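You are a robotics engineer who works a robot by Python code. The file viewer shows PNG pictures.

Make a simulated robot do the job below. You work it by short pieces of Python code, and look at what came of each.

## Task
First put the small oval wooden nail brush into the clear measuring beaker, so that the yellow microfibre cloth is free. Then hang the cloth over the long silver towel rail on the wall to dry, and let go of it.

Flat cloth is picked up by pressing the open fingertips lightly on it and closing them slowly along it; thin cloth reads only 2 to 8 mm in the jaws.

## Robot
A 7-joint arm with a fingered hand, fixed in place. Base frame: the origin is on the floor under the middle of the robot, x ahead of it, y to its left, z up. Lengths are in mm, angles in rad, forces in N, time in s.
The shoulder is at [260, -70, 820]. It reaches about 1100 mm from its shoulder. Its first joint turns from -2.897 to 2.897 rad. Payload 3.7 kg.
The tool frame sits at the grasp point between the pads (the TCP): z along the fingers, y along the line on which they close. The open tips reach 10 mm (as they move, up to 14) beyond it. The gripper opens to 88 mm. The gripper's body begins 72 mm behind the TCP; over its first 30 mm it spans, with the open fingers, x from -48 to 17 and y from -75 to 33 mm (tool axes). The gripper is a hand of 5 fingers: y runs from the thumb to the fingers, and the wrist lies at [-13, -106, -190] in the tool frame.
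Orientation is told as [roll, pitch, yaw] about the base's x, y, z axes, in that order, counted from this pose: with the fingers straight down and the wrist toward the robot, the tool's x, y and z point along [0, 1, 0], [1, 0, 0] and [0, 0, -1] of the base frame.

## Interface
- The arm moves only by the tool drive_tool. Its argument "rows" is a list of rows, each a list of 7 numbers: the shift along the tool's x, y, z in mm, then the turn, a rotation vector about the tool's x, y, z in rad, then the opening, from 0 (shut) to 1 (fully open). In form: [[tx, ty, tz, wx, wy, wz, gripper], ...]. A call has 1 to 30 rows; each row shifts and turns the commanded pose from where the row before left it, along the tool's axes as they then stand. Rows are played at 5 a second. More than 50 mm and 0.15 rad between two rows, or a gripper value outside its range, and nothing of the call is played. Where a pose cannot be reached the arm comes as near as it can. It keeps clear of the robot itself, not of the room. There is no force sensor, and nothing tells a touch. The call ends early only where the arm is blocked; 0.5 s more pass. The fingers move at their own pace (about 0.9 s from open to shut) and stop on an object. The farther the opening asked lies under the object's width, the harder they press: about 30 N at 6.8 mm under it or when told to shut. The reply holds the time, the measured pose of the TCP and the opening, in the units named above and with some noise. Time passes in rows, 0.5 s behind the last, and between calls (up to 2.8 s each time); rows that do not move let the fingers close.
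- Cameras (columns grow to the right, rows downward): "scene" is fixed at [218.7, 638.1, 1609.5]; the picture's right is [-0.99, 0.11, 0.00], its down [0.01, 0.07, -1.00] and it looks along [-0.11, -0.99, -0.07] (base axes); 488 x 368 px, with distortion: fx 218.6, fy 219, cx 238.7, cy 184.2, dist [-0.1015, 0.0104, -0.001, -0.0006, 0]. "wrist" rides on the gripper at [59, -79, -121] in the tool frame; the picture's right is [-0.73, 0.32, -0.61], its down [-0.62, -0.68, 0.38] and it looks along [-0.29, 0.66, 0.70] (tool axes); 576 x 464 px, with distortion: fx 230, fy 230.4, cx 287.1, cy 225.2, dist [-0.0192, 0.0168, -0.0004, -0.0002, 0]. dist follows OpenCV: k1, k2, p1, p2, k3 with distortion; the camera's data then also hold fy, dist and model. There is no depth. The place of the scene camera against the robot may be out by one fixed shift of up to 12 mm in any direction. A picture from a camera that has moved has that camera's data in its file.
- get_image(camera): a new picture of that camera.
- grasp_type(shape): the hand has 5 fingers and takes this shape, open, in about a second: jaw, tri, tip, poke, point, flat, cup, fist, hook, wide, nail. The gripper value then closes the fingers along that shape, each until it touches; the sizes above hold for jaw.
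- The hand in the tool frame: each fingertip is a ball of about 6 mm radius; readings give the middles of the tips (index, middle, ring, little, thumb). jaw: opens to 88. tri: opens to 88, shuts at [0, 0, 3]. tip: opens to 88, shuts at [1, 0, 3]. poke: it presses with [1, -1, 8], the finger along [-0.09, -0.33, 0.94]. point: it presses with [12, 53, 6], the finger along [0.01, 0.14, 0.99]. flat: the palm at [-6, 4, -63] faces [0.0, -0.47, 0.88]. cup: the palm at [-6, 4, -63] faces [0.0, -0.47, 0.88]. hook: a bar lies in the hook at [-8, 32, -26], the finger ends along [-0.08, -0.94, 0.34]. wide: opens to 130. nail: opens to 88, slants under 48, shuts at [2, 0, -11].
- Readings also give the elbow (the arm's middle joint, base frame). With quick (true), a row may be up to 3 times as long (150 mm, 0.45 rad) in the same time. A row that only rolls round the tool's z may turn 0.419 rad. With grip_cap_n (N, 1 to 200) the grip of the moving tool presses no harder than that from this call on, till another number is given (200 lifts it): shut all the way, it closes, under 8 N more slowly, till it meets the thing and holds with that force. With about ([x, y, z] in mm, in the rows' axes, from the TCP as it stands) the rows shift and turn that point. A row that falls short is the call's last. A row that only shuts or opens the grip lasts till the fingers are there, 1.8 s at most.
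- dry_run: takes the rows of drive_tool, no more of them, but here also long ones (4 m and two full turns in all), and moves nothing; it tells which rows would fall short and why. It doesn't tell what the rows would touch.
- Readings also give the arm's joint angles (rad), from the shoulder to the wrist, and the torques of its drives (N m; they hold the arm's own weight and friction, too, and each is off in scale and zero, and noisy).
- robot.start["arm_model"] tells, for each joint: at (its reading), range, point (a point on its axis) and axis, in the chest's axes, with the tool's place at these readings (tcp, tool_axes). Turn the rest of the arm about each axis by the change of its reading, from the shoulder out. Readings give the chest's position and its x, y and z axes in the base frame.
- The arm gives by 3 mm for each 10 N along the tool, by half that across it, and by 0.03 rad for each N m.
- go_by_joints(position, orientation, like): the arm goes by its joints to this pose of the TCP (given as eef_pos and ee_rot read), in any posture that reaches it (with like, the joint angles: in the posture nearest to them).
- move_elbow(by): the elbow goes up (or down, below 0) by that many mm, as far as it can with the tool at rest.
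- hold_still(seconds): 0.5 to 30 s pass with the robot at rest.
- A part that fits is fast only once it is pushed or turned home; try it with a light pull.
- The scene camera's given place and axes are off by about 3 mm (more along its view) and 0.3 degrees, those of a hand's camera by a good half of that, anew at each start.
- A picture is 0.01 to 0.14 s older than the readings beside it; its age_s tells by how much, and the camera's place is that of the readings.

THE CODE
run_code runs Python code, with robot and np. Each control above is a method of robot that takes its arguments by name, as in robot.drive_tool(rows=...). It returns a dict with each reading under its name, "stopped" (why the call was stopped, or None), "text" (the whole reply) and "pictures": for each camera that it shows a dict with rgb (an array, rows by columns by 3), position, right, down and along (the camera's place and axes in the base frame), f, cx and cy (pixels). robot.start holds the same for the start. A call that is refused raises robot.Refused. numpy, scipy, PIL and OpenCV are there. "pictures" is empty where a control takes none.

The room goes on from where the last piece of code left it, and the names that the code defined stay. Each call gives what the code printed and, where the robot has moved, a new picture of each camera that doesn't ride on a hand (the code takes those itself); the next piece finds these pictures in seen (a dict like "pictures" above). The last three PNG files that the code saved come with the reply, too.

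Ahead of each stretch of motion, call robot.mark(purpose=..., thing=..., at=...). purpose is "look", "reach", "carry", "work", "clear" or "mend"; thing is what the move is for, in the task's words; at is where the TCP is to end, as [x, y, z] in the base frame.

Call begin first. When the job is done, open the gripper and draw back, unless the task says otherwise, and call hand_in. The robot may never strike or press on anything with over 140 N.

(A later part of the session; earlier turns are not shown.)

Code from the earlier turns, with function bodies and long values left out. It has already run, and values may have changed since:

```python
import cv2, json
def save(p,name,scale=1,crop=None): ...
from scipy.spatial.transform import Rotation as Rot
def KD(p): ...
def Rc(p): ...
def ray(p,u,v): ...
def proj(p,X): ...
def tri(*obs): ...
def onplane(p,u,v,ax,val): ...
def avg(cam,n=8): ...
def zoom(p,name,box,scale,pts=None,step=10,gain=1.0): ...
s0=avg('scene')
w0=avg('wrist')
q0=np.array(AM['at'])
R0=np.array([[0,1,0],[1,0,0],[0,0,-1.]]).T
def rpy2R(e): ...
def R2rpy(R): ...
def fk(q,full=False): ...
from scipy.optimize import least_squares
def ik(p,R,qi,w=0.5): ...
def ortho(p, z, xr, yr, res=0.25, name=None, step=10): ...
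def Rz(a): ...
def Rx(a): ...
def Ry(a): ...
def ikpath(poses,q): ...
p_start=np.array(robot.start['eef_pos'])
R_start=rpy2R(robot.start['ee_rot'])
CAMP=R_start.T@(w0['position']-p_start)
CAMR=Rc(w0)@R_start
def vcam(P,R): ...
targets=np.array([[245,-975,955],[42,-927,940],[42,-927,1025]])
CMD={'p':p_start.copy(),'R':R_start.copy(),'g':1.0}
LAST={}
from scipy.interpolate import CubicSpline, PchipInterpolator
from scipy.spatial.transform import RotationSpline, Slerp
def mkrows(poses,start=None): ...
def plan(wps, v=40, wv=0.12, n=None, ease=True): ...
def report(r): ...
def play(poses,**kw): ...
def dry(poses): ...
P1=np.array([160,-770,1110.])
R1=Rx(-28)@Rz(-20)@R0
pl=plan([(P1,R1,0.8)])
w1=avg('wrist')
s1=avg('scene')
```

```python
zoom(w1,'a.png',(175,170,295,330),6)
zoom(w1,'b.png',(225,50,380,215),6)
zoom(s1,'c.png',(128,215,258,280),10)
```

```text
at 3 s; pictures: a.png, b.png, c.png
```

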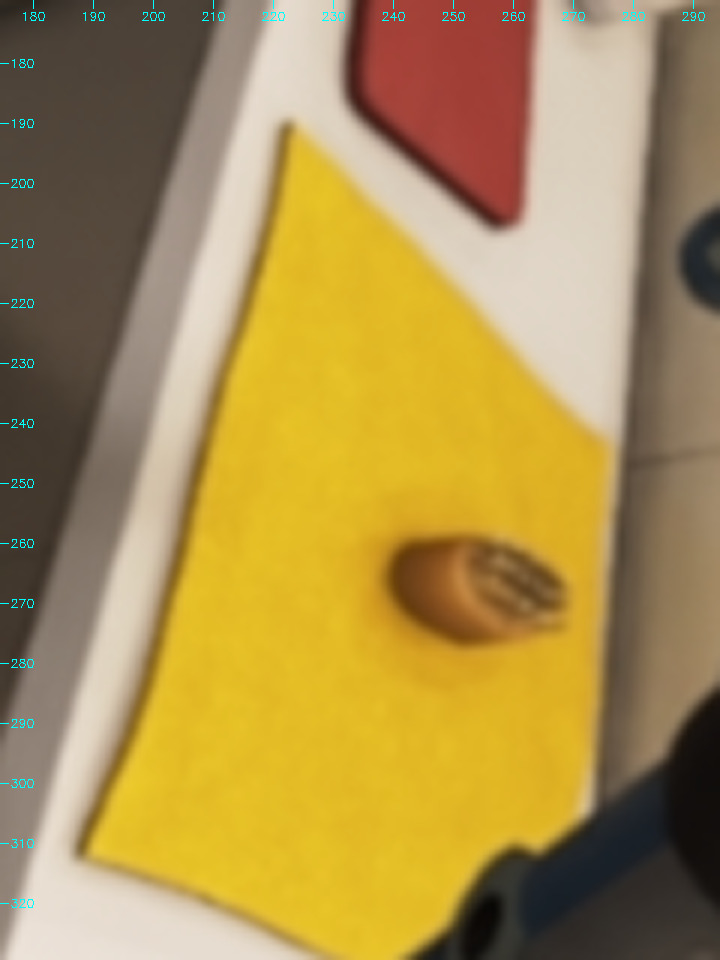

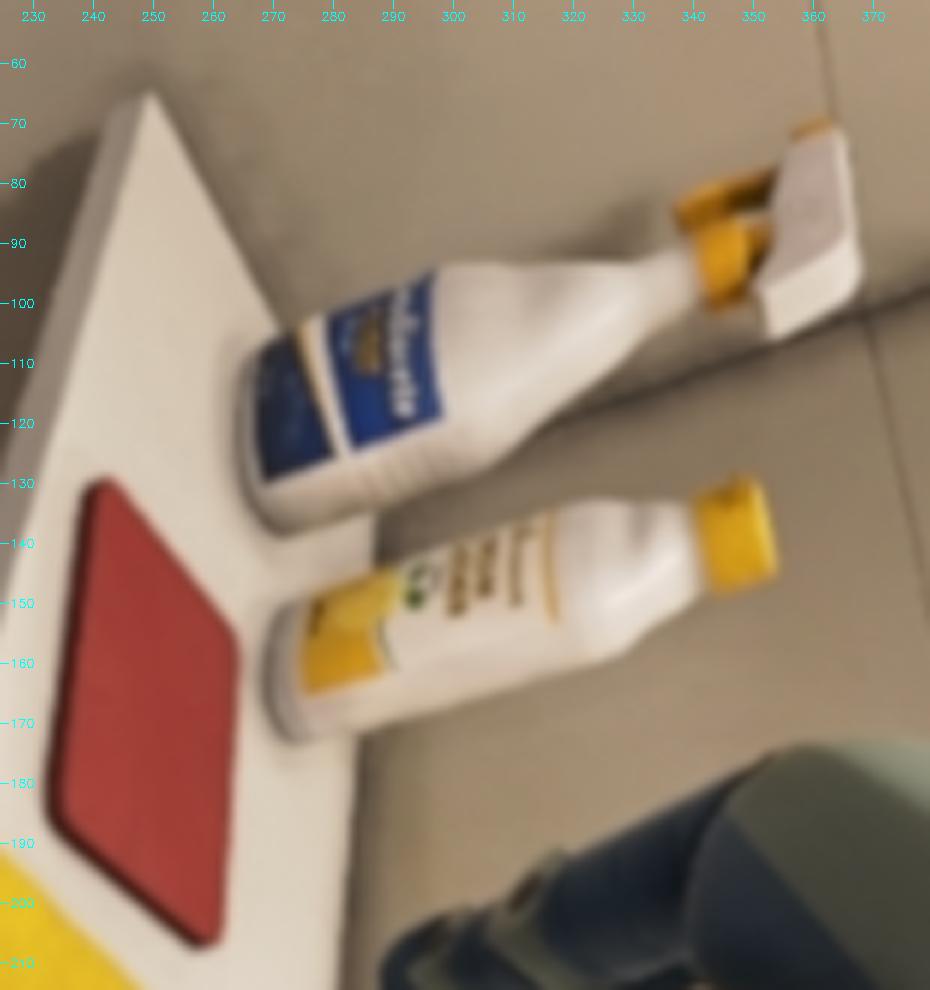

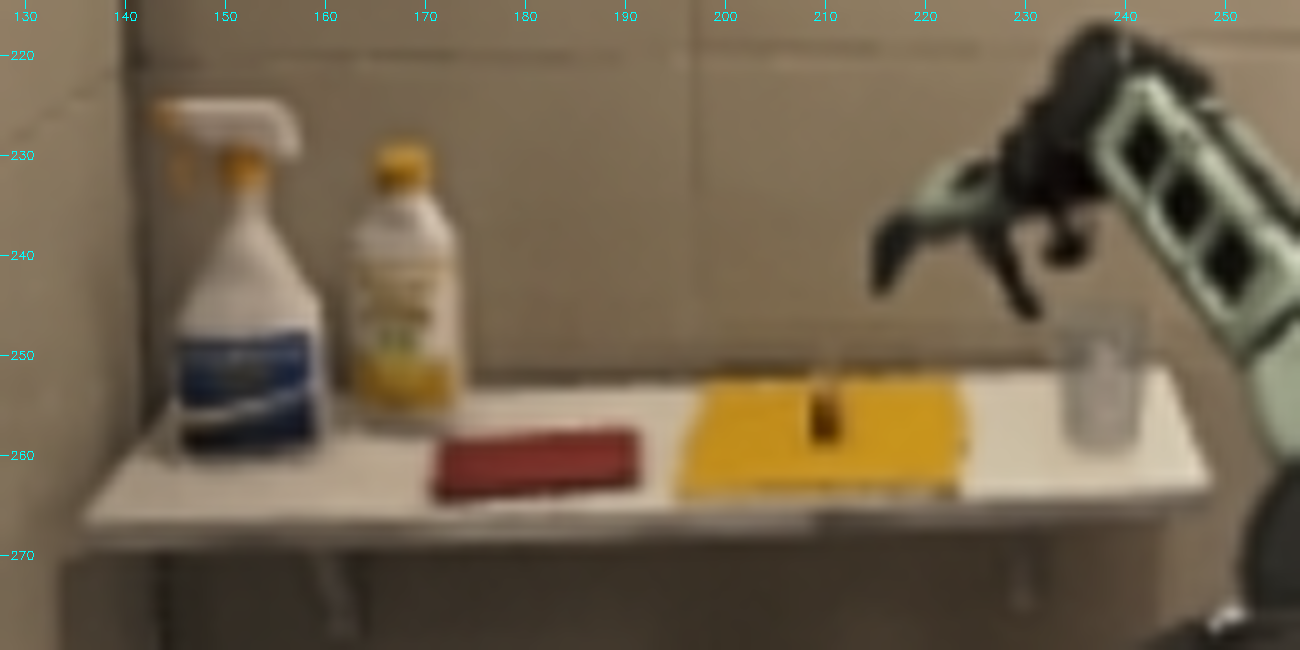

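```python
VIEW={'s':s0,'w0':w0,'w1':w1}
OBS={
'cfP':[('s',195,264.5),('w0',349.8,326.3),('w1',223,189.5)],
'cfM':[('s',223.5,263.8),('w0',331.3,431),('w1',188,312.3)],
'cbP':[('s',198,252.3),('w0',399.5,367),('w1',276.3,243.5)],
'shelfP':[('s',135.5,266.5),('w1',249.7,64)],
'cap':[('s',167.7,231.3),('w1',347,138.5)],
'neck':[('s',151.7,231),('w1',345,93.5)],
'plunger':[('s',162.3,322),('w0',286,287),('w1',138,173.5)],
'mount':[('s',71,303),('w0',241,6)],
'tileA':[('w0',176.7,127),('s',71.5,345)],
}
del OBS['tileA']
KNOWN=[(p_start+R_start@np.array([-9,50.5,2]),'s',210.5,244.3),(p_start+R_start@np.array([0,-50.2,.8]),'s',229.8,243.4)]
pp=np.array(LAST['eef_pos']);RR=rpy2R(LAST['ee_rot'])
KNOWN+=[(pp+RR@np.array([0,50,2]),'s',215.4,243.0),(pp+RR@np.array([0,-50.2,.8]),'s',230.6,245.5)]
def corr(name,x):
    c=dict(VIEW[name]); M=Rc(c)
    if name=='s': dp=x[0:3]; dr=x[3:6]
    else: dp=M.T@x[6:9]; dr=x[9:12]
    c['position']=c['position']+dp; M=Rot.from_rotvec(dr).as_matrix()@M; c['right'],c['down'],c['along']=M; return c
def bundle():
    names=list(OBS); X0=[tri(*[(VIEW[v],u,w) for v,u,w in OBS[n]])[0] for n in names]
    def f(x):
        cs={k:corr(k,x) for k in VIEW}; r=[x[0:3]/7,x[3:6]/0.004,x[6:9]/1.5,x[9:12]/0.0025]
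        for i,n in enumerate(names):
            for v,u,w in OBS[n]: r.append((proj(cs[v],x[12+3*i:15+3*i])[0]-(u,w))/0.5)
        for X,v,u,w in KNOWN: r.append((proj(cs[v],X)[0]-(u,w))/0.5)
        return np.concatenate(r)
    r=least_squares(f,np.r_[np.zeros(12),np.ravel(X0)],x_scale='jac',loss='soft_l1')
    cov=np.linalg.inv(r.jac.T@r.jac); sd=np.sqrt(np.diag(cov))
    print('cam',r.x[:12],'rms',np.sqrt(np.mean(r.fun**2)))
    for i,n in enumerate(names): print(n,r.x[12+3*i:15+3*i].round(1),sd[12+3*i:15+3*i].round(1))
    return r.x[:12]
XC=bundle()
for n in ('cfP','cfM','cbP'): print(tri(*[(VIEW[v],u,w) for v,u,w in OBS[n][1:]]))
```

```text
cam [-4.723 -1.892 -8.367  0.001 -0.001 -0.001  0.665  0.936  0.785 -0.003  0.001  0.005] rms 0.6794361907098964
cfP [ 357.2 -871.   936.6] [3.4 4.2 3.7]
cfM [ 154.1 -871.5  930.1] [2.2 7.  6.5]
cbP [  348.  -1071.9   941.8] [4.4 9.  5.2]
shelfP [ 767.2 -853.6  934.1] [5.7 4.  3.6]
cap [  569.3 -1017.2  1136. ] [5.6 5.7 2.4]
neck [ 676.7 -972.3 1149.4] [5.8 4.8 2.5]
plunger [ 636.1 -948.3  436.3] [ 7.6  6.9 11.4]
mount [ 795.3 -188.9 1075.3] [4.7 3.1 3.5]
(array([ 350.043, -863.799,  943.189]), [0.6, 0.6])
(array([ 150.303, -856.322,  943.156]), [1.6, 1.6])
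(array([  339.654, -1059.023,   948.076]), [1.4, 1.4])
at 3 s; pictures: none, as the robot has not moved
```

```python
th=np.linspace(0,2*np.pi,721)
def circ(cx,cy,z,a,b=None,ang=0):
    b=a if b is None else b; c,s_=np.cos(ang),np.sin(ang)
    x=a*np.cos(th);y=b*np.sin(th); return np.c_[cx+c*x-s_*y,cy+s_*x+c*y,np.full(len(th),z)]
def dist(c,C,pts):
    uv=proj(c,C); return np.array([np.min(np.linalg.norm(uv-np.array(p),axis=1)) for p in pts])
def hulld(c,Cs,pts):
    h=cv2.convexHull(proj(c,np.vstack(Cs)).astype(np.float32)*100)
    return np.array([cv2.pointPolygonTest(h,(float(p[0])*100,float(p[1])*100),True)/100 for p in pts])
out=[(213,388),(206,394),(200,402),(196,410),(193.5,420),(193,428),(194.5,437),(198,444),(215,452.5),(235,461.5),(230,387.7),(260,387.7),(281,388),(286,392),(289,400),(290.7,415),(290,430),(287.5,447),(283,462)]
rim=[(281,388),(274,392),(268,403),(264.5,415),(262,430),(260.5,445)]
for zs in (934,940):
    def f(x):
        B=circ(x[0],x[1],zs,x[2]);T=circ(x[0],x[1],zs+x[4],x[3]); return hulld(w1,[B,T],out)
    r=least_squares(f,[42,-927,27,31,85],diff_step=1e-3); print(zs,r.x,np.abs(r.fun).max())
x=r.x; pts=proj(w1,np.vstack([circ(x[0],x[1],zs,x[2]),circ(x[0],x[1],zs+x[4],x[3])])[::12])
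zoom(w1,'a.png',(160,370,320,464),7,pts)
zoom(s1,'c.png',(215,235,258,270),20,proj(corr('s',XC),np.vstack([circ(x[0],x[1],zs,x[2]),circ(x[0],x[1],zs+x[4],x[3])])[::24]))
b1=[(239,266),(240,262.5),(243,260),(248,259),(253,258.7),(240,270),(244,273.5),(249,276),(253,277),(258,276.7),(262,275.5)]
t1=[(250,265),(250.5,261.5),(251,269),(254,272.5),(258,275),(262,275.5),(253,259)]
b0=[(365.2,391),(366,387.5),(369,385.3),(372,385),(366.5,396),(370,400),(375,403),(380,404.3),(385,404.3)]
t0=[(373.8,393),(374.3,390),(375,398),(378,401),(382,403.5),(386,404.3)]
def f(x):
    B=circ(x[0],x[1],941,x[2],x[3],x[4]);T=circ(x[0],x[1],941+x[5],x[2],x[3],x[4])
    return np.r_[hulld(w1,[B,T],b1),dist(w1,T,t1),hulld(w0,[B,T],np.array(b0)+x[6:8]),dist(w0,T,np.array(t0)+x[6:8]),x[6:8]*.3]
r=least_squares(f,[245,-970,14,25,0.01,17,.01,.01],diff_step=1e-3,x_scale=[1,1,1,1,.05,1,1,1]); print(r.x,np.abs(r.fun).max()); x=r.x
zoom(w1,'b.png',(220,235,300,305),12,proj(w1,np.vstack([circ(x[0],x[1],941,x[2],x[3],x[4]),circ(x[0],x[1],941+x[5],x[2],x[3],x[4])])[::16]))
```

```text
934 [  41.838 -945.163   28.409   36.738   97.546] 0.7798873928361202
940 [  43.389 -937.731   27.721   35.84    95.162] 0.7788318635330953
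[ 250.31  -973.279   15.167   29.506    0.164   22.092    0.723   -1.326] 0.7711733721996358
at 3 s; pictures: a.png, c.png, b.png
```

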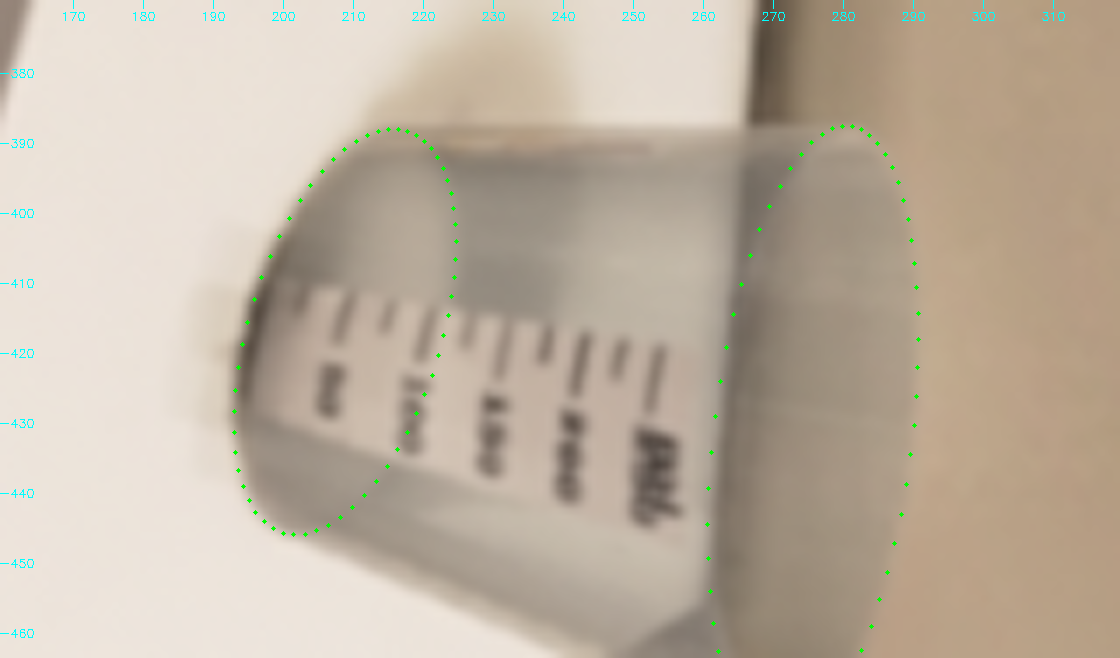

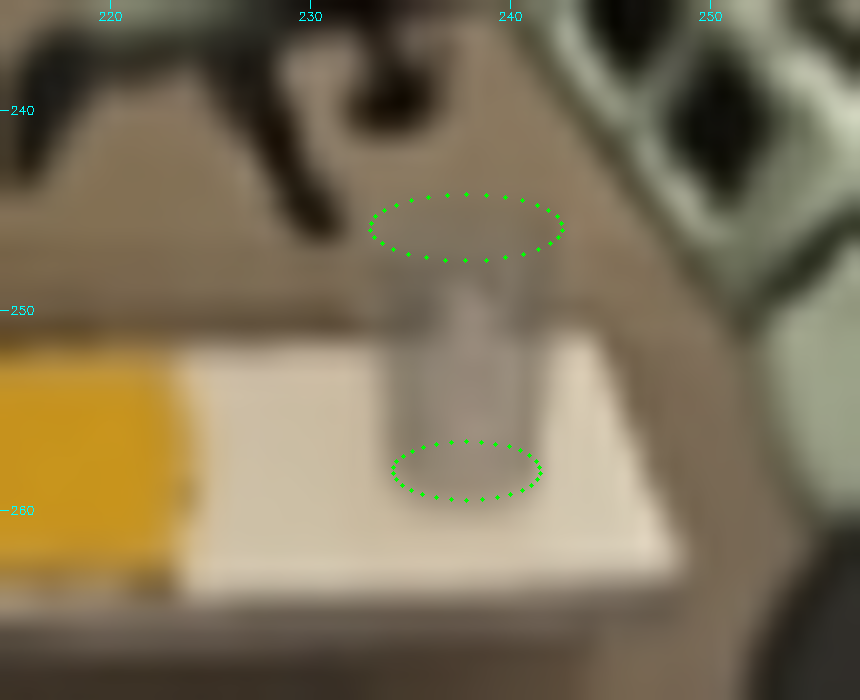

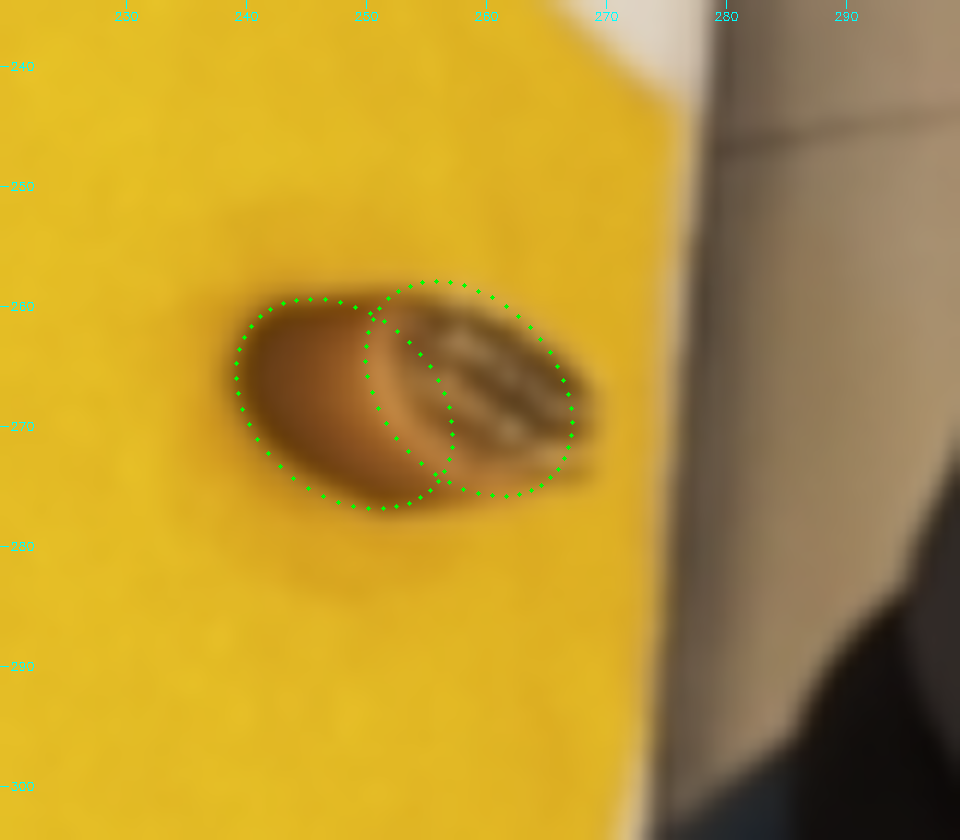

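```python
Rg=Rz(7)@Rx(-42)@R0
Pg=np.array([249,-965,955.])
P2=Pg+np.array([-3,30,62])
robot.mark(purpose='reach',thing='small oval wooden nail brush',at=Pg.tolist())
r=robot.grasp_type(shape='tip'); print(r['fingertips'],r['width']); CMD['g']=1.0
pl=plan([(P2,Rg,0.68)]); print(len(pl), ikpath([(P2,Rg),(Pg,Rg)],np.array(LAST['joint angles'])))
r=robot.dry_run(rows=mkrows(pl+[(Pg,Rg,0.68)])); print(r['text'])
if 'every row is in reach' in r['text']:
    r=play(pl); print(r['fingertips'])
    w2=avg('wrist'); s2=avg('scene'); save(w2,'w.png',2); zoom(s2,'c.png',(170,200,280,280),10)
```

```text
[[1.0, 48.1, 2.1], [-8.2, -3.4, -35.9], [-21.3, -6.3, -42.3], [-30.0, -7.3, -46.8], [0.2, -50.2, 0.8]] 86.1
8 (array([-1.034, -1.173, -1.662,  0.75 , -0.584,  1.106, -1.799]), np.float64(2.969171806239365e-08))
every row is in reach
fingertips at the last pose, as now bent (base frame): [[295.0, -959.0, 956.0], [243.0, -947.0, 990.0], [239.0, -952.0, 1004.0], [240.0, -957.0, 1014.0], [198.0, -971.0, 957.0]]
t 6.1 pos [ 245.9 -935.4 1019.6] err [-0.1 -0.4  2.6] rot err [ 0.001  0.    -0.   ] w 57.3 stopped None
  q [-0.997, -1.094, -1.618, 0.771, -0.574, 1.161, -1.74] tau [2.4, 34.99, 7.72, -4.16, 0.72, -0.61, 0.06] elbow [68.6, -442.5, 1032.9]
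[[-0.4, 34.7, 4.3], [-8.5, -2.6, -40.1], [-21.4, -6.6, -46.9], [-30.6, -7.4, -51.9], [0.3, -35.1, 1.7]]
at 6 s; pictures: scene, w.png, c.png
```

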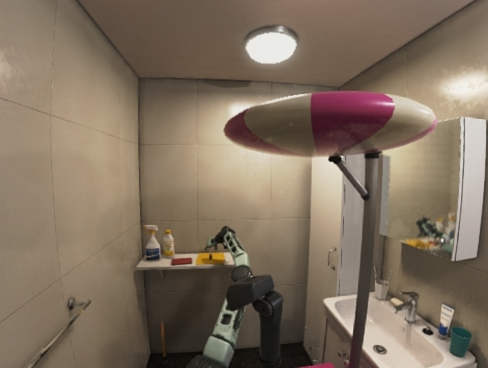

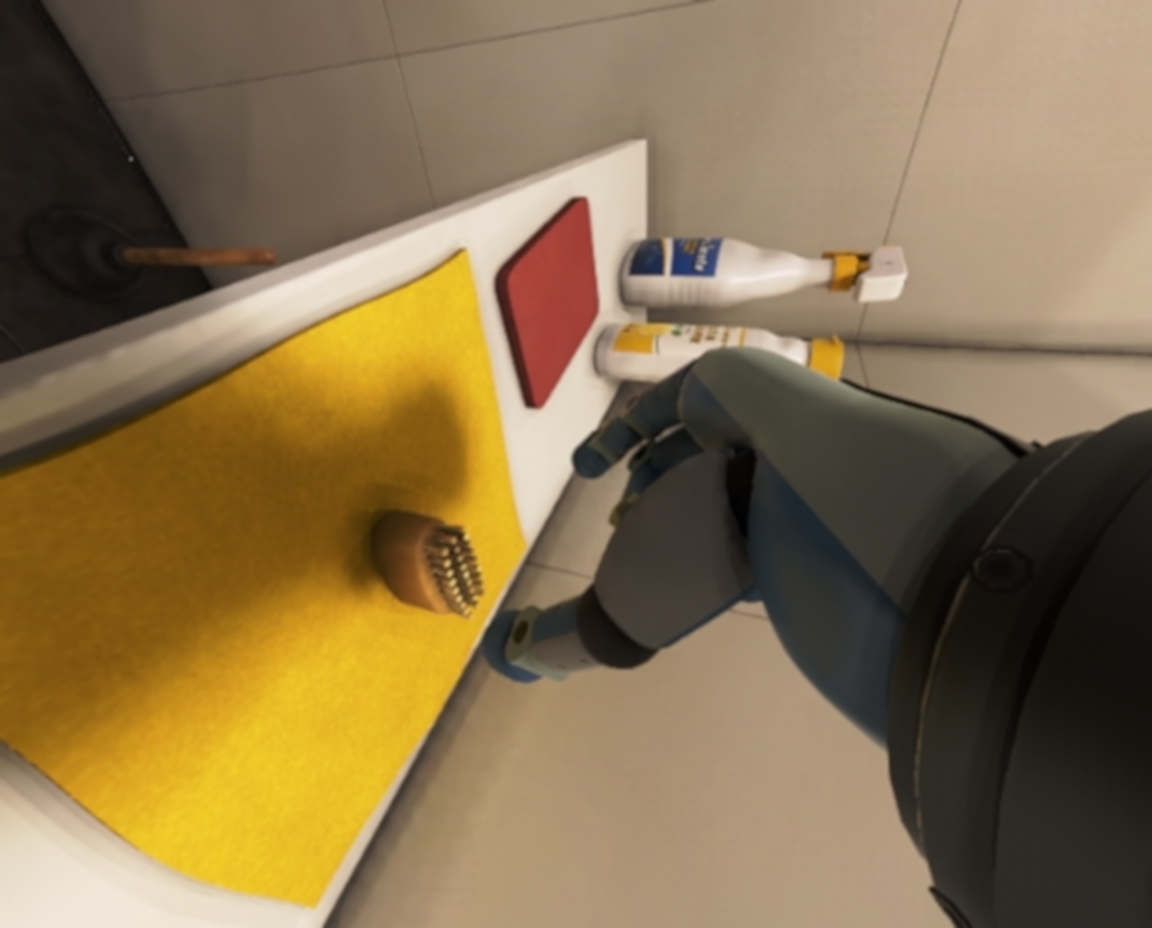

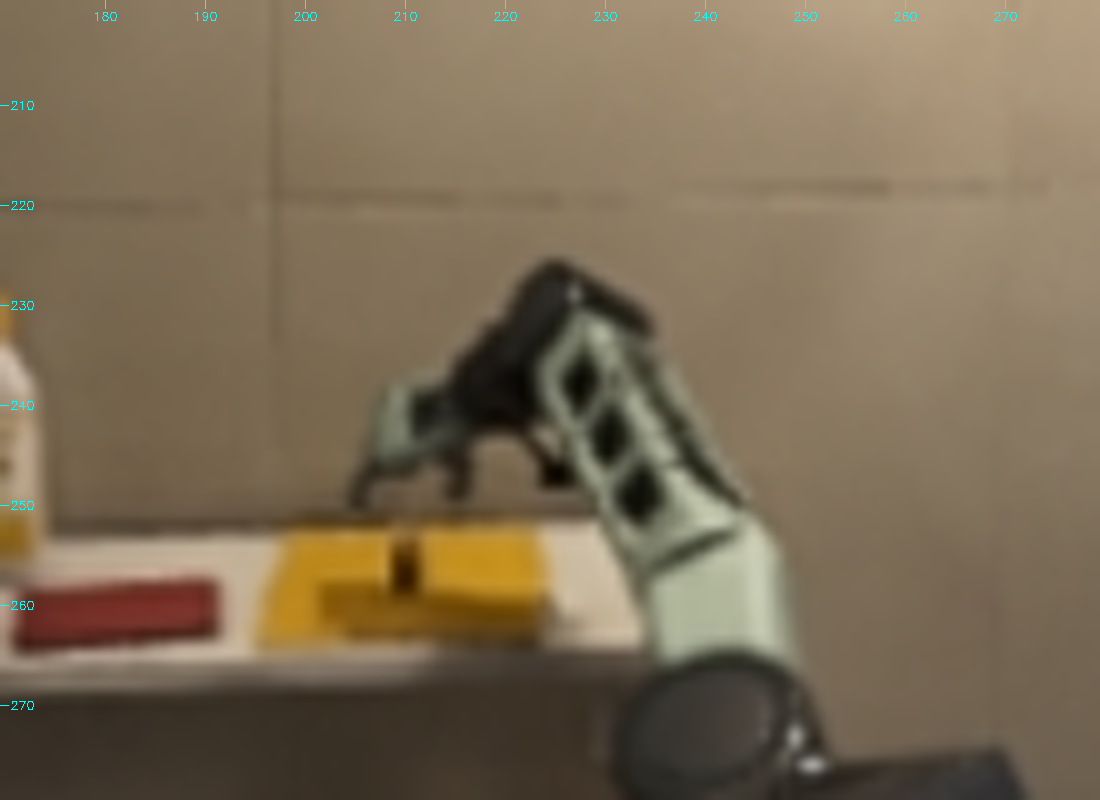

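```python
zoom(w2,'a.png',(175,240,275,320),11,gain=1.3)
zoom(w2,'b.png',(210,55,350,215),6)
zoom(w2,'c.png',(400,110,460,195),8)
```

```text
at 6 s; pictures: a.png, b.png, c.png
```

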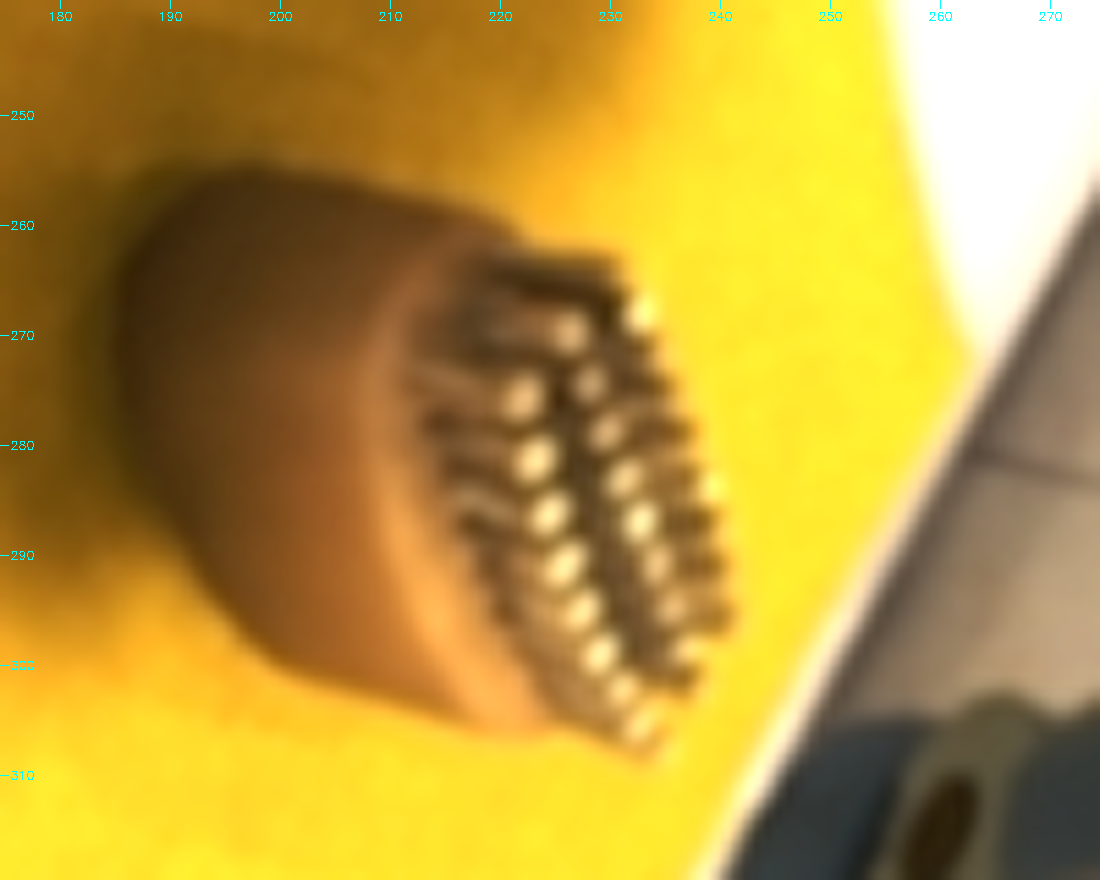

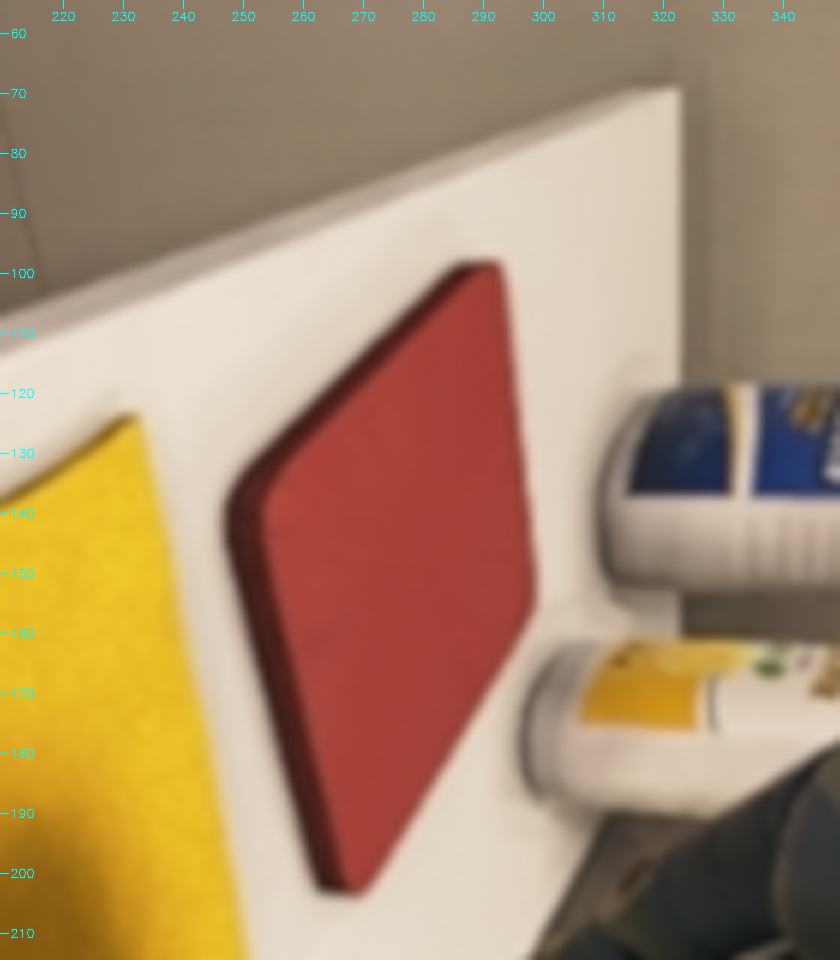

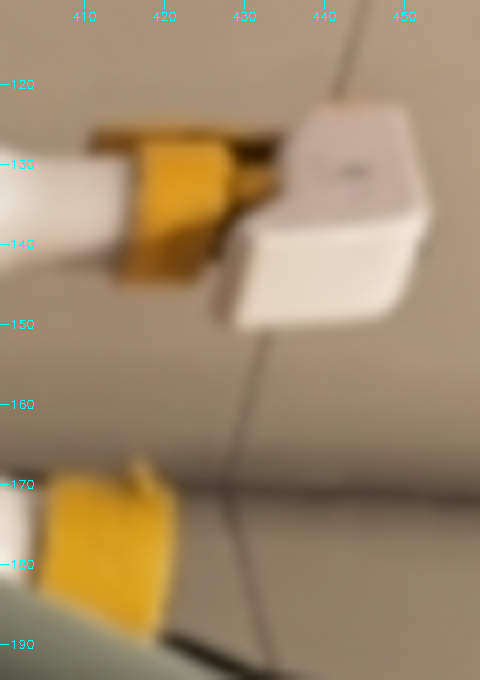

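```python
VIEW['w2']=w2
OBS['cfP'].append(('w2',232.3,123.3)); OBS['cbP'].append(('w2',263,272.5)); OBS['shelfP'].append(('w2',323,69))
OBS['cap'].append(('w2',413,179)); OBS['neck'].append(('w2',421.5,136)); OBS['plunger'].append(('w2',136,128))
OBS['redB']=[('w0',380,333),('w1',260.5,207),('w2',269.5,203.5)]
OBS['tileC']=[('w1',369,102),('w2',428,171),('s',141,221)]
OBS['tileD']=[('w0',401.5,369.5),('w1',278.5,247),('w2',262.5,281)]
XC=bundle()
for n in ('cfP','cbP','redB','shelfP','tileD'): print(n,tri(*[(VIEW[v],u,w) for v,u,w in OBS[n] if v!='s']))
c0,c1,c2=[corr(k,XC) for k in('w0','w1','w2')]
b2=[(197,254.5),(191,257),(186,264),(184.7,272),(186,281),(190.5,290),(196,297.5),(200,300.5),(208,303),(208,256.5),(218,258.7),(221,306.7),(217,305.5)]
t2=[(216,260.5),(210,266),(207.5,274),(208,284),(211,295),(216,304),(221,306.7),(222,261.5)]
def f(x):
    B=circ(x[0],x[1],x[6],x[2]*x[7],x[3]*x[7],x[4]);T=circ(x[0],x[1],x[6]+x[5],x[2],x[3],x[4])
    return np.r_[hulld(c1,[B,T],b1),dist(c1,T,t1),hulld(c0,[B,T],b0),dist(c0,T,t0),hulld(c2,[B,T],b2),dist(c2,T,t2)]
r=least_squares(f,[250,-973,15,29,0.16,22,941,1],diff_step=1e-4,x_scale=[1,1,1,1,.05,1,1,.05]); print(r.x,np.abs(r.fun).max()); x=r.x; BR=x
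zoom(w2,'a.png',(175,240,275,320),11,proj(c2,np.vstack([circ(x[0],x[1],x[6],x[2]*x[7],x[3]*x[7],x[4]),circ(x[0],x[1],x[6]+x[5],x[2],x[3],x[4])])[::12]),gain=1.3)
for a,b in [((222,275.7),(233,305.5)),((226.3,269.5),(237,298.5))]:
    A=onplane(c2,*a,2,x[6]+x[5]+7);B=onplane(c2,*b,2,x[6]+x[5]+7); print(A,B,np.degrees(np.arctan2(B[0]-A[0],A[1]-B[1])))
```

```text
cam [-4.443 -2.155 -9.149  0.001 -0.001  0.001  0.582  2.173  1.014 -0.002  0.001  0.006] rms 0.6482380494089199
cfP [ 355.2 -871.6  936. ] [1.7 1.3 2.1]
cfM [ 152.5 -872.4  929.7] [1.7 6.2 6.1]
cbP [  347.3 -1075.1   938.8] [3.2 4.2 3. ]
shelfP [ 767.9 -856.1  931.1] [3.9 1.6 2.6]
cap [  564.2 -1014.1  1135.4] [4.2 2.3 1.7]
neck [ 675.8 -973.9 1148.3] [3.5 1.7 1.9]
plunger [ 632.1 -948.   437.9] [4.3 2.6 6.8]
mount [ 794.9 -190.  1073.1] [3.9 2.5 2.3]
redB [ 393.7 -984.6  941.5] [2.9 2.4 2.6]
tileC [  792.6 -1094.6  1201.1] [5.  2.7 2.2]
tileD [  350.5 -1099.7   931.9] [3.6 5.1 3.4]
cfP (array([ 353.633, -868.569,  938.386]), [0.8, 1.4, 0.7])
cbP (array([  344.083, -1068.614,   941.741]), [2.1, 1.5, 1.3])
redB (array([ 390.638, -979.907,  943.734]), [0.7, 0.7, 0.5])
shelfP (array([ 770.576, -856.01 ,  933.025]), [1.1, 1.1])
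tileD (array([  345.907, -1090.495,   935.73 ]), [0.9, 1.5, 0.8])
[ 250.871 -979.69    15.285   30.611    0.151   21.34   939.241    1.028] 1.100532615762702
[ 246.823 -960.869  967.581] [  246.27  -1000.744   967.581] -0.7939872274806422
[ 253.448 -960.591  967.581] [  253.733 -1000.313   967.581] 0.41088949769548483
at 6 s; pictures: a.png
```

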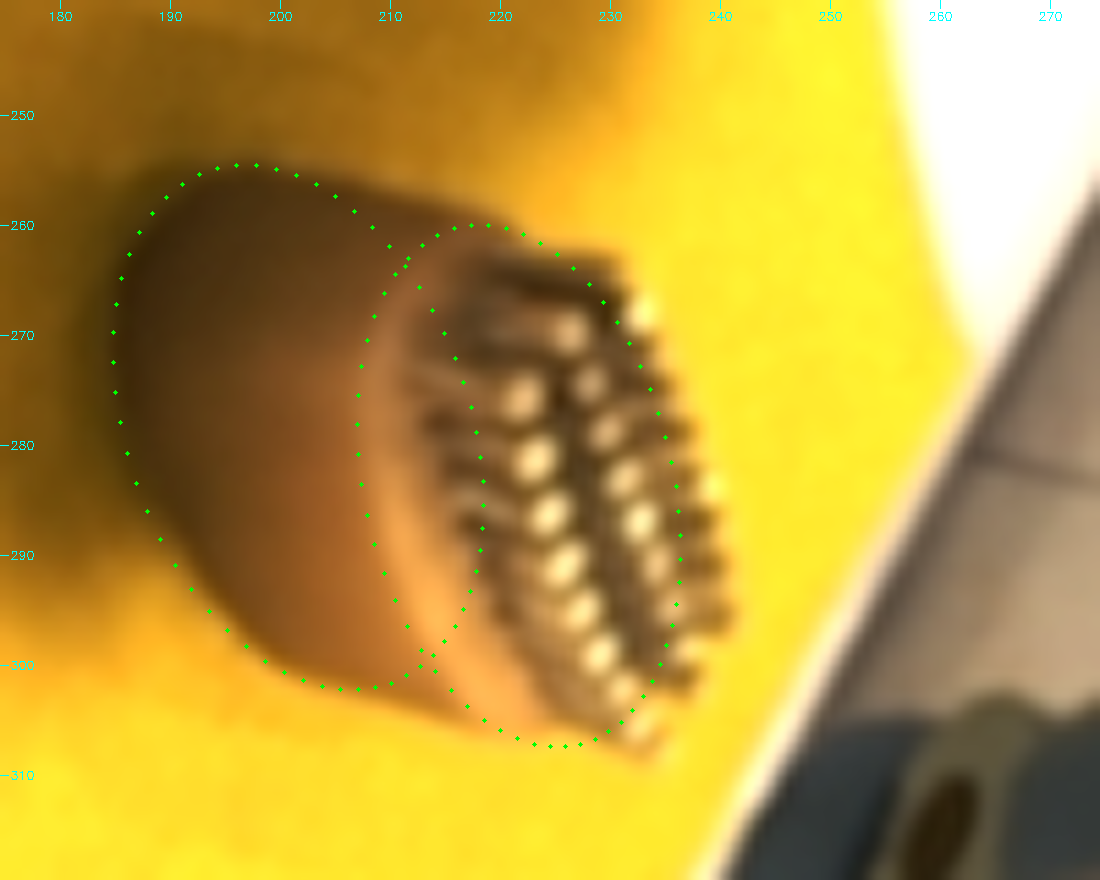

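```python
Rg=Rz(2)@Rx(-42)@R0
Pg=np.array([252,-969,952.])
robot.mark(purpose='reach',thing='small oval wooden nail brush',at=Pg.tolist())
pl=plan([(Pg,Rg,0.62)],v=22)
r=play(pl); print(r['fingertips'])
w3=avg('wrist',4); zoom(w3,'a.png',(170,170,370,370),5,gain=1.3)
```

```text
t 7.8 pos [ 251.2 -967.1  955.8] err [-0.8  1.9  3.8] rot err [ 0.001  0.002 -0.004] w 56.5 stopped None
  q [-1.012, -1.152, -1.674, 0.819, -0.632, 1.016, -1.686] tau [2.36, 34.99, 8.18, -4.48, 0.68, -0.59, -0.05] elbow [71.0, -453.6, 1005.1]
[[0.3, 33.6, 3.6], [-6.6, -3.6, -38.6], [-21.4, -6.6, -46.9], [-30.6, -7.4, -51.9], [-0.5, -33.4, 2.3]]
at 8 s; pictures: scene, a.png
```

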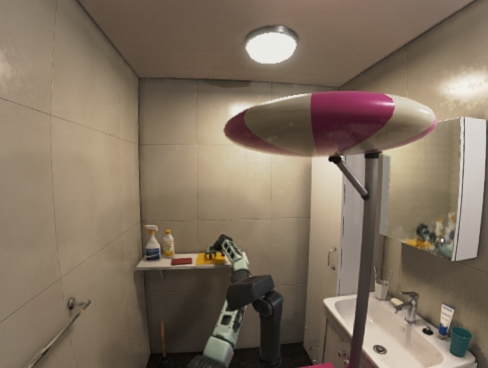

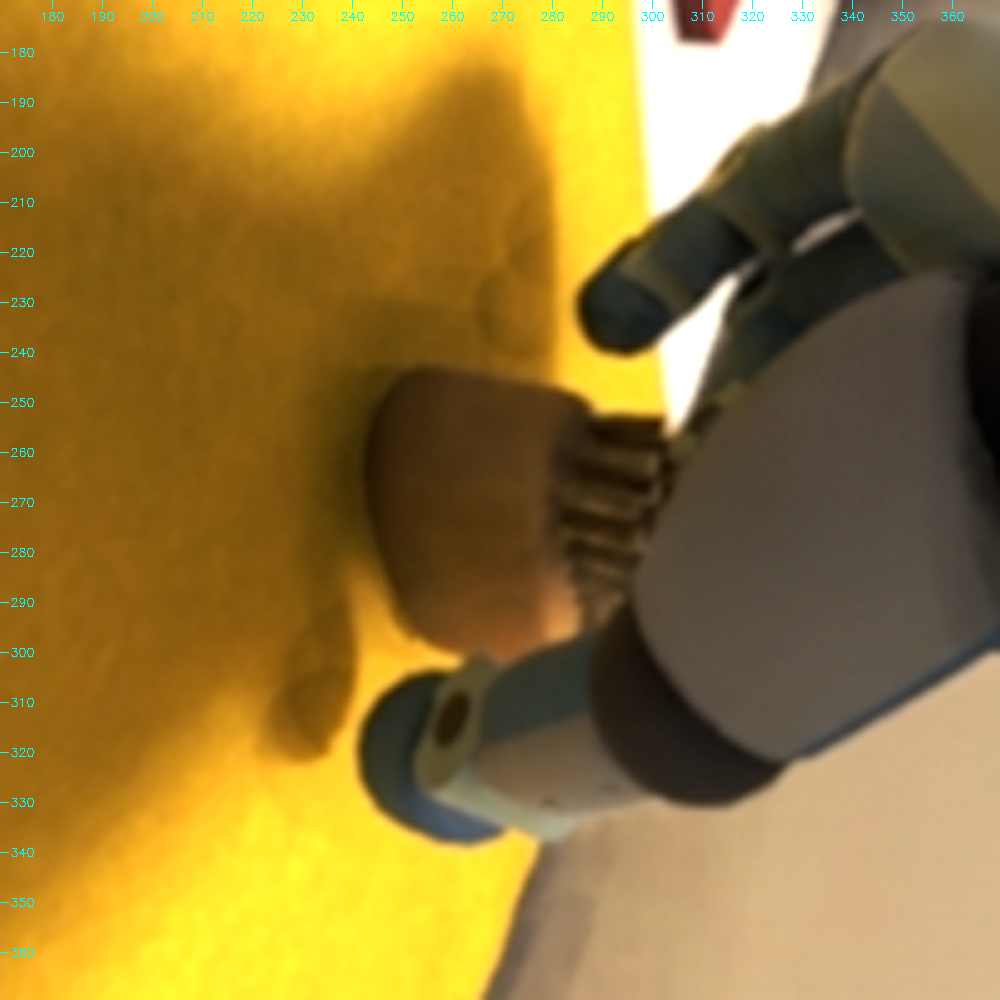

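```python
VIEW['w3']=w3; c3=corr('w3',XC)
pp=np.array(LAST['eef_pos']);RR=rpy2R(LAST['ee_rot'])
line=np.array([pp+RR@np.array([0,y,3]) for y in np.linspace(-33,33,12)])
x=BR
zoom(w3,'a.png',(210,200,340,350),7,proj(c3,np.vstack([circ(x[0],x[1],x[6],x[2]*x[7],x[3]*x[7],x[4])[::12],circ(x[0],x[1],x[6]+x[5],x[2],x[3],x[4])[::12],line])),gain=1.5)
print(line[[0,-1]])
```

```text
[[ 218.274 -970.127  953.634]
 [ 284.242 -968.081  953.502]]
at 8 s; pictures: a.png
```

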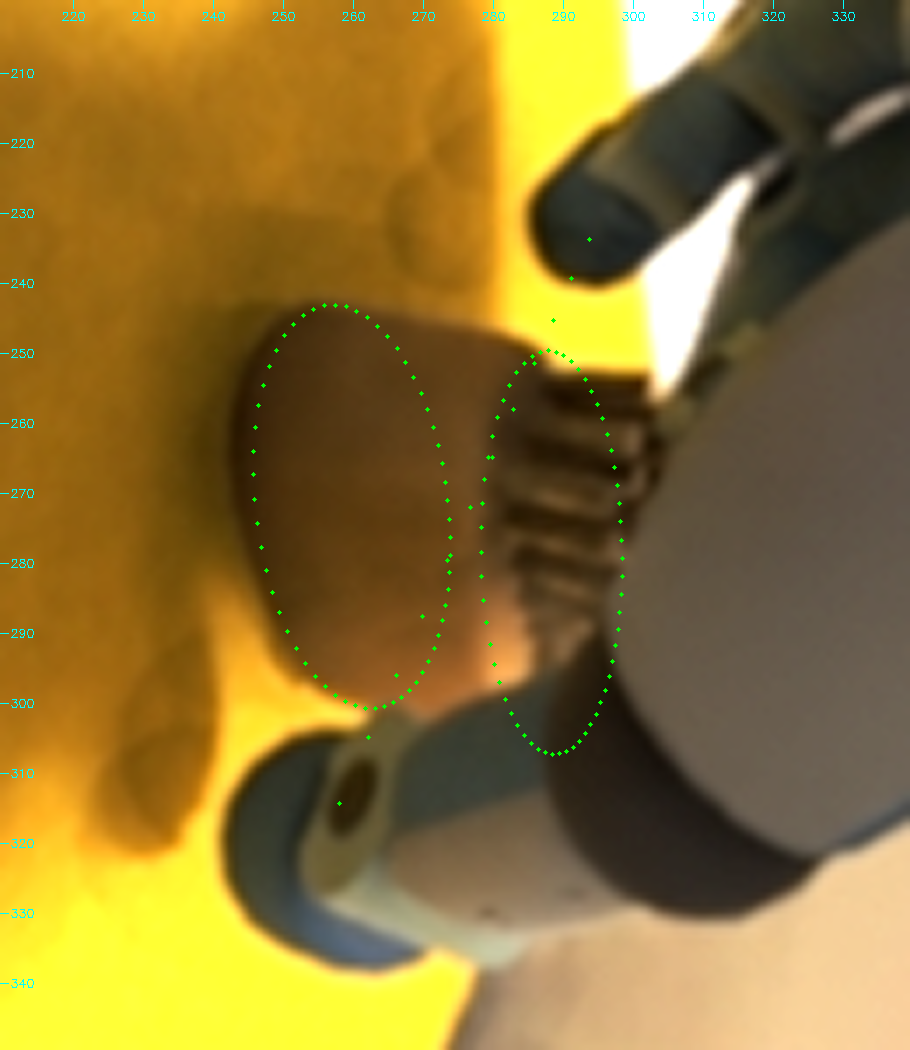

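```python
P=CMD['p']+np.array([0,-2,-4.])
r=play([(CMD['p']+np.array([0,-1,-2.5]),Rg,0.55),(P,Rg,0.46),(P,Rg,0.38),(P,Rg,0.0)],grip_cap_n=15); print(r['fingertips'])
w4=avg('wrist',4); zoom(w4,'a.png',(170,170,370,370),5,gain=1.3)
```

```text
t 9.6 pos [ 252.9 -970.6  950.9] err [0.9 0.4 2.9] rot err [ 0.001  0.001 -0.004] w 25.1 stopped None
  q [-1.018, -1.159, -1.676, 0.813, -0.634, 1.014, -1.691] tau [1.96, 35.56, 8.01, -4.26, 0.67, -0.49, 0.02] elbow [69.3, -460.1, 1001.7]
[[1.0, 15.5, 1.6], [-7.2, -2.1, -45.9], [-21.0, -5.5, -52.3], [-30.2, -7.0, -55.9], [0.1, -18.0, 1.8]]
at 10 s; pictures: scene, a.png
```

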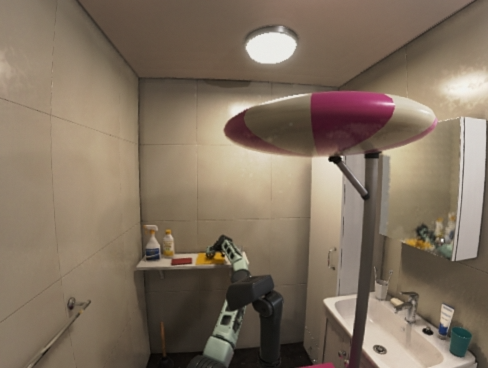

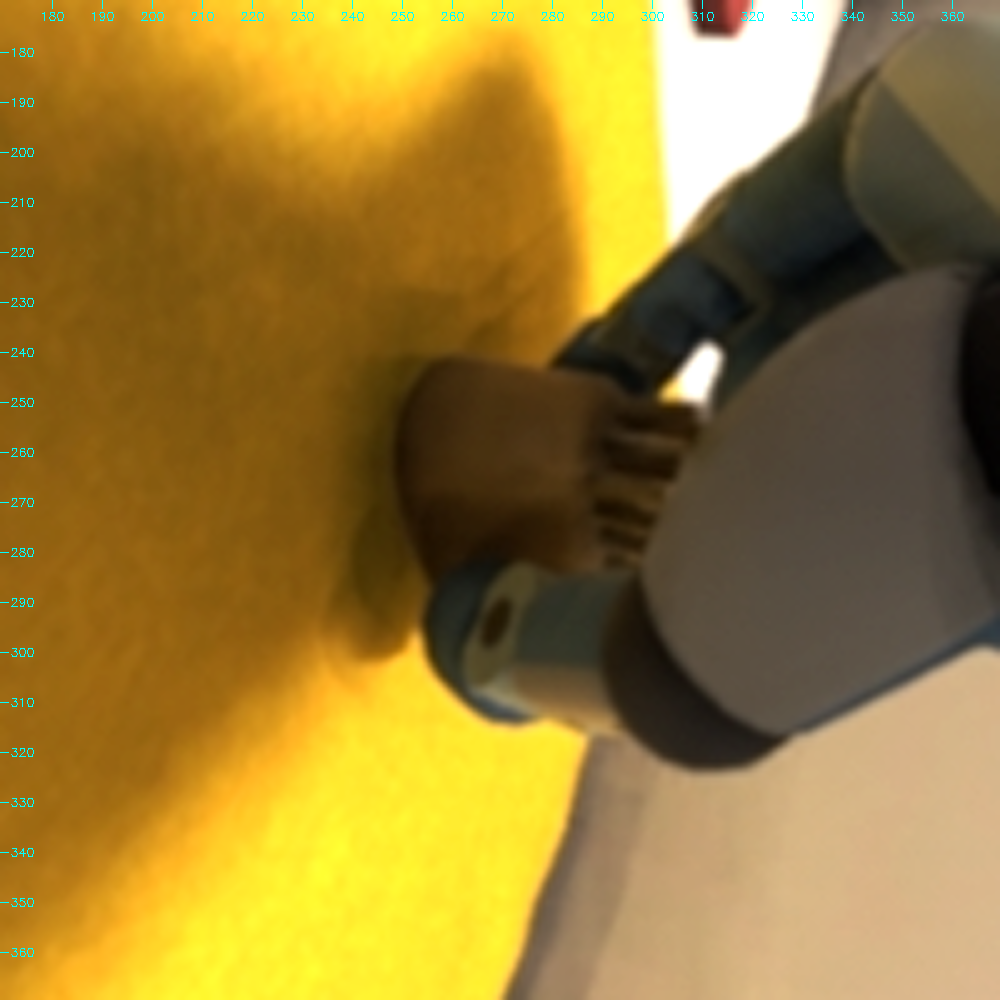

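```python
for zs in (934,936):
    def f(x):
        B=circ(x[0],x[1],zs,x[2]);T=circ(x[0],x[1],zs+x[4],x[3]); return hulld(c1,[B,T],out)
    r=least_squares(f,[42,-937,27,35,95],diff_step=1e-3); print(zs,r.x,np.abs(r.fun).max())
def Rb(yaw,th_,lean): return Rz(yaw+90)@Rx(-lean)@Ry(-th_)@Rz(-90)@R0
bt=Rg.T@np.array([0,-1,0.]); qn=np.array(LAST['joint angles'])
for yaw in(-90,-105,-120,-135):
  for th_,lean in((25,5),(25,15),(35,10),(25,25)):
    R=Rb(yaw,th_,lean)
    q,e=ikpath([((245,-950,1010),Rg),((43,-945,1090),R)],qn)
    q2,e2=ikpath([((43,-945,1027),R)],q)
    print(yaw,th_,lean,'b',R@bt,q.round(2),round(e,1),q2[3].round(2),round(e2,1))
```

```text
934 [  40.7   -948.641   28.434   36.957   97.782] 0.7504603543306277
936 [  41.215 -946.148   28.203   36.656   96.985] 0.7502241336249305
-90 25 5 b [-0.39  -0.045 -0.919] [-1.09 -1.05 -1.94  0.19 -0.57  1.31 -0.08] 28.8 0.19 6.6
-90 25 15 b [-0.39  -0.204 -0.898] [-1.08 -1.06 -1.96  0.19 -0.47  1.2  -0.18] 3.3 0.65 0.0
-90 35 10 b [-0.225 -0.135 -0.965] [-1.05 -1.09 -1.85  0.19 -0.46  1.27 -0.09] 19.4 0.32 0.0
-90 25 25 b [-0.39  -0.357 -0.849] [-0.83 -0.99 -1.91  0.67 -0.34  0.82 -0.21] 0.0 0.87 0.0
-105 25 5 b [-0.389  0.057 -0.919] [-1.13 -1.02 -2.15  0.19 -0.54  1.24  0.15] 6.9 0.62 0.0
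-105 25 15 b [-0.43  -0.096 -0.898] [-0.92 -0.88 -2.18  0.67 -0.42  0.84  0.17] 0.0 0.88 0.0
-105 35 10 b [-0.252 -0.072 -0.965] [-0.94 -0.97 -2.06  0.51 -0.39  0.99  0.18] 0.0 0.78 0.0
-105 25 25 b [-0.47  -0.244 -0.849] [-0.83 -0.8  -2.21  0.91 -0.3   0.53  0.08] 0.0 1.06 0.0
-120 25 5 b [-0.361  0.156 -0.919] [-1.07 -0.88 -2.39  0.51 -0.5   1.03  0.49] 0.0 0.79 0.0
-120 25 15 b [-0.44   0.018 -0.898] [-1.01 -0.74 -2.51  0.82 -0.4   0.68  0.5 ] 0.0 1.01 0.0
-120 35 10 b [-0.262 -0.004 -0.965] [-0.93 -0.8  -2.36  0.78 -0.33  0.73  0.49] 0.0 0.97 0.0
-120 25 25 b [-0.517 -0.114 -0.849] [-0.98 -0.66 -2.57  1.02 -0.44  0.39  0.54] 0.0 1.16 0.0
-135 25 5 b [-0.308  0.244 -0.919] [-1.12 -0.8  -2.57  0.62 -0.59  0.97  0.84] 0.0 0.87 0.0
-135 25 15 b [-0.421  0.132 -0.898] [-1.07 -0.7  -2.57  0.88 -0.76  0.71  0.98] 0.0 1.05 0.0
-135 35 10 b [-0.254  0.064 -0.965] [-1.02 -0.7  -2.57  0.9  -0.5   0.63  0.91] 0.0 1.06 0.0
-135 25 25 b [-0.529  0.024 -0.849] [-1.04 -0.64 -2.57  1.05 -1.07  0.52  1.25] 0.0 1.19 0.0
at 10 s; pictures: none, as the robot has not moved
```

```python
RB=Rb(-113,30,8); print(RB@bt)
sl=Slerp([0,1],Rot.from_matrix([Rg,RB])); Rm=lambda t: sl(t).as_matrix()
PB=np.array([46,-940,1090.])
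pl=plan([((250,-967,985),Rg,0),((235,-950,1030),Rm(.12),0),((160,-925,1080),Rm(.58),0),(PB,RB,0)],v=35,wv=0.135)
ut=Rg.T@np.array([0,0,1.])
body={'cam':(CAMP,25),'wrist':(np.array([-13,-106,-190.]),50),'base':(np.array([-13,-55,-120.]),45),'little':(np.array([-38,15,-45.]),15),'nose':(np.array([0,0,2])+bt*30,15)}
def clr(X,rad):
    dr=max(np.hypot(X[0]-41,X[1]+946)-37,0); dz=max(X[2]-1033,0); return np.hypot(dr,dz)-rad
print(len(pl),{k:round(min(clr(P+R@v,rad) for P,R,g in pl),1) for k,(v,rad) in body.items()})
r=dry(pl)
```

```text
[-0.322  0.031 -0.946]
20 {'cam': np.float64(97.6), 'wrist': np.float64(74.7), 'base': np.float64(80.3), 'little': np.float64(65.5), 'nose': np.float64(11.9)}
every row is in reach
fingertips at the last pose, as now bent (base frame): [[40.0, -953.0, 1093.0], [21.0, -920.0, 1128.0], [8.0, -911.0, 1126.0], [0.0, -907.0, 1125.0], [53.0, -923.0, 1089.0]]
at 10 s; pictures: scene
```

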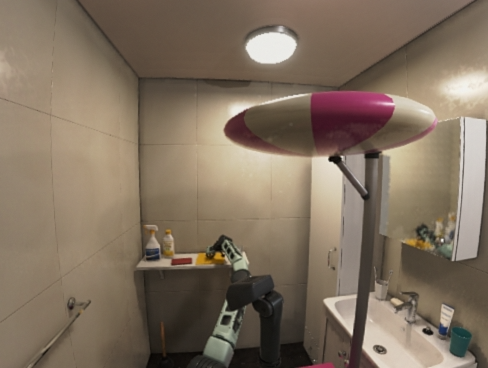

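```python
robot.mark(purpose='carry',thing='small oval wooden nail brush into the clear measuring beaker',at=[44,-944,1028])
r=play(pl); print(r['fingertips'])
w5=avg('wrist'); s5=avg('scene'); save(w5,'w.png',2); zoom(s5,'c.png',(190,200,280,280),10)
```

```text
t 14.1 pos [  44.3 -937.8 1092.7] err [-1.7  2.2  2.7] rot err [-0.001  0.    -0.008] w 21.0 stopped None
  q [-0.932, -0.876, -2.171, 0.641, -0.494, 0.923, 0.4] tau [1.93, 33.88, 4.83, -8.62, 0.51, -0.78, -0.01] elbow [66.7, -392.3, 1100.9]
[[0.4, 13.7, 3.1], [-7.7, -2.1, -49.8], [-21.2, -3.9, -55.5], [-31.3, -4.4, -59.4], [0.1, -18.0, 1.8]]
at 14 s; pictures: scene, w.png, c.png
```

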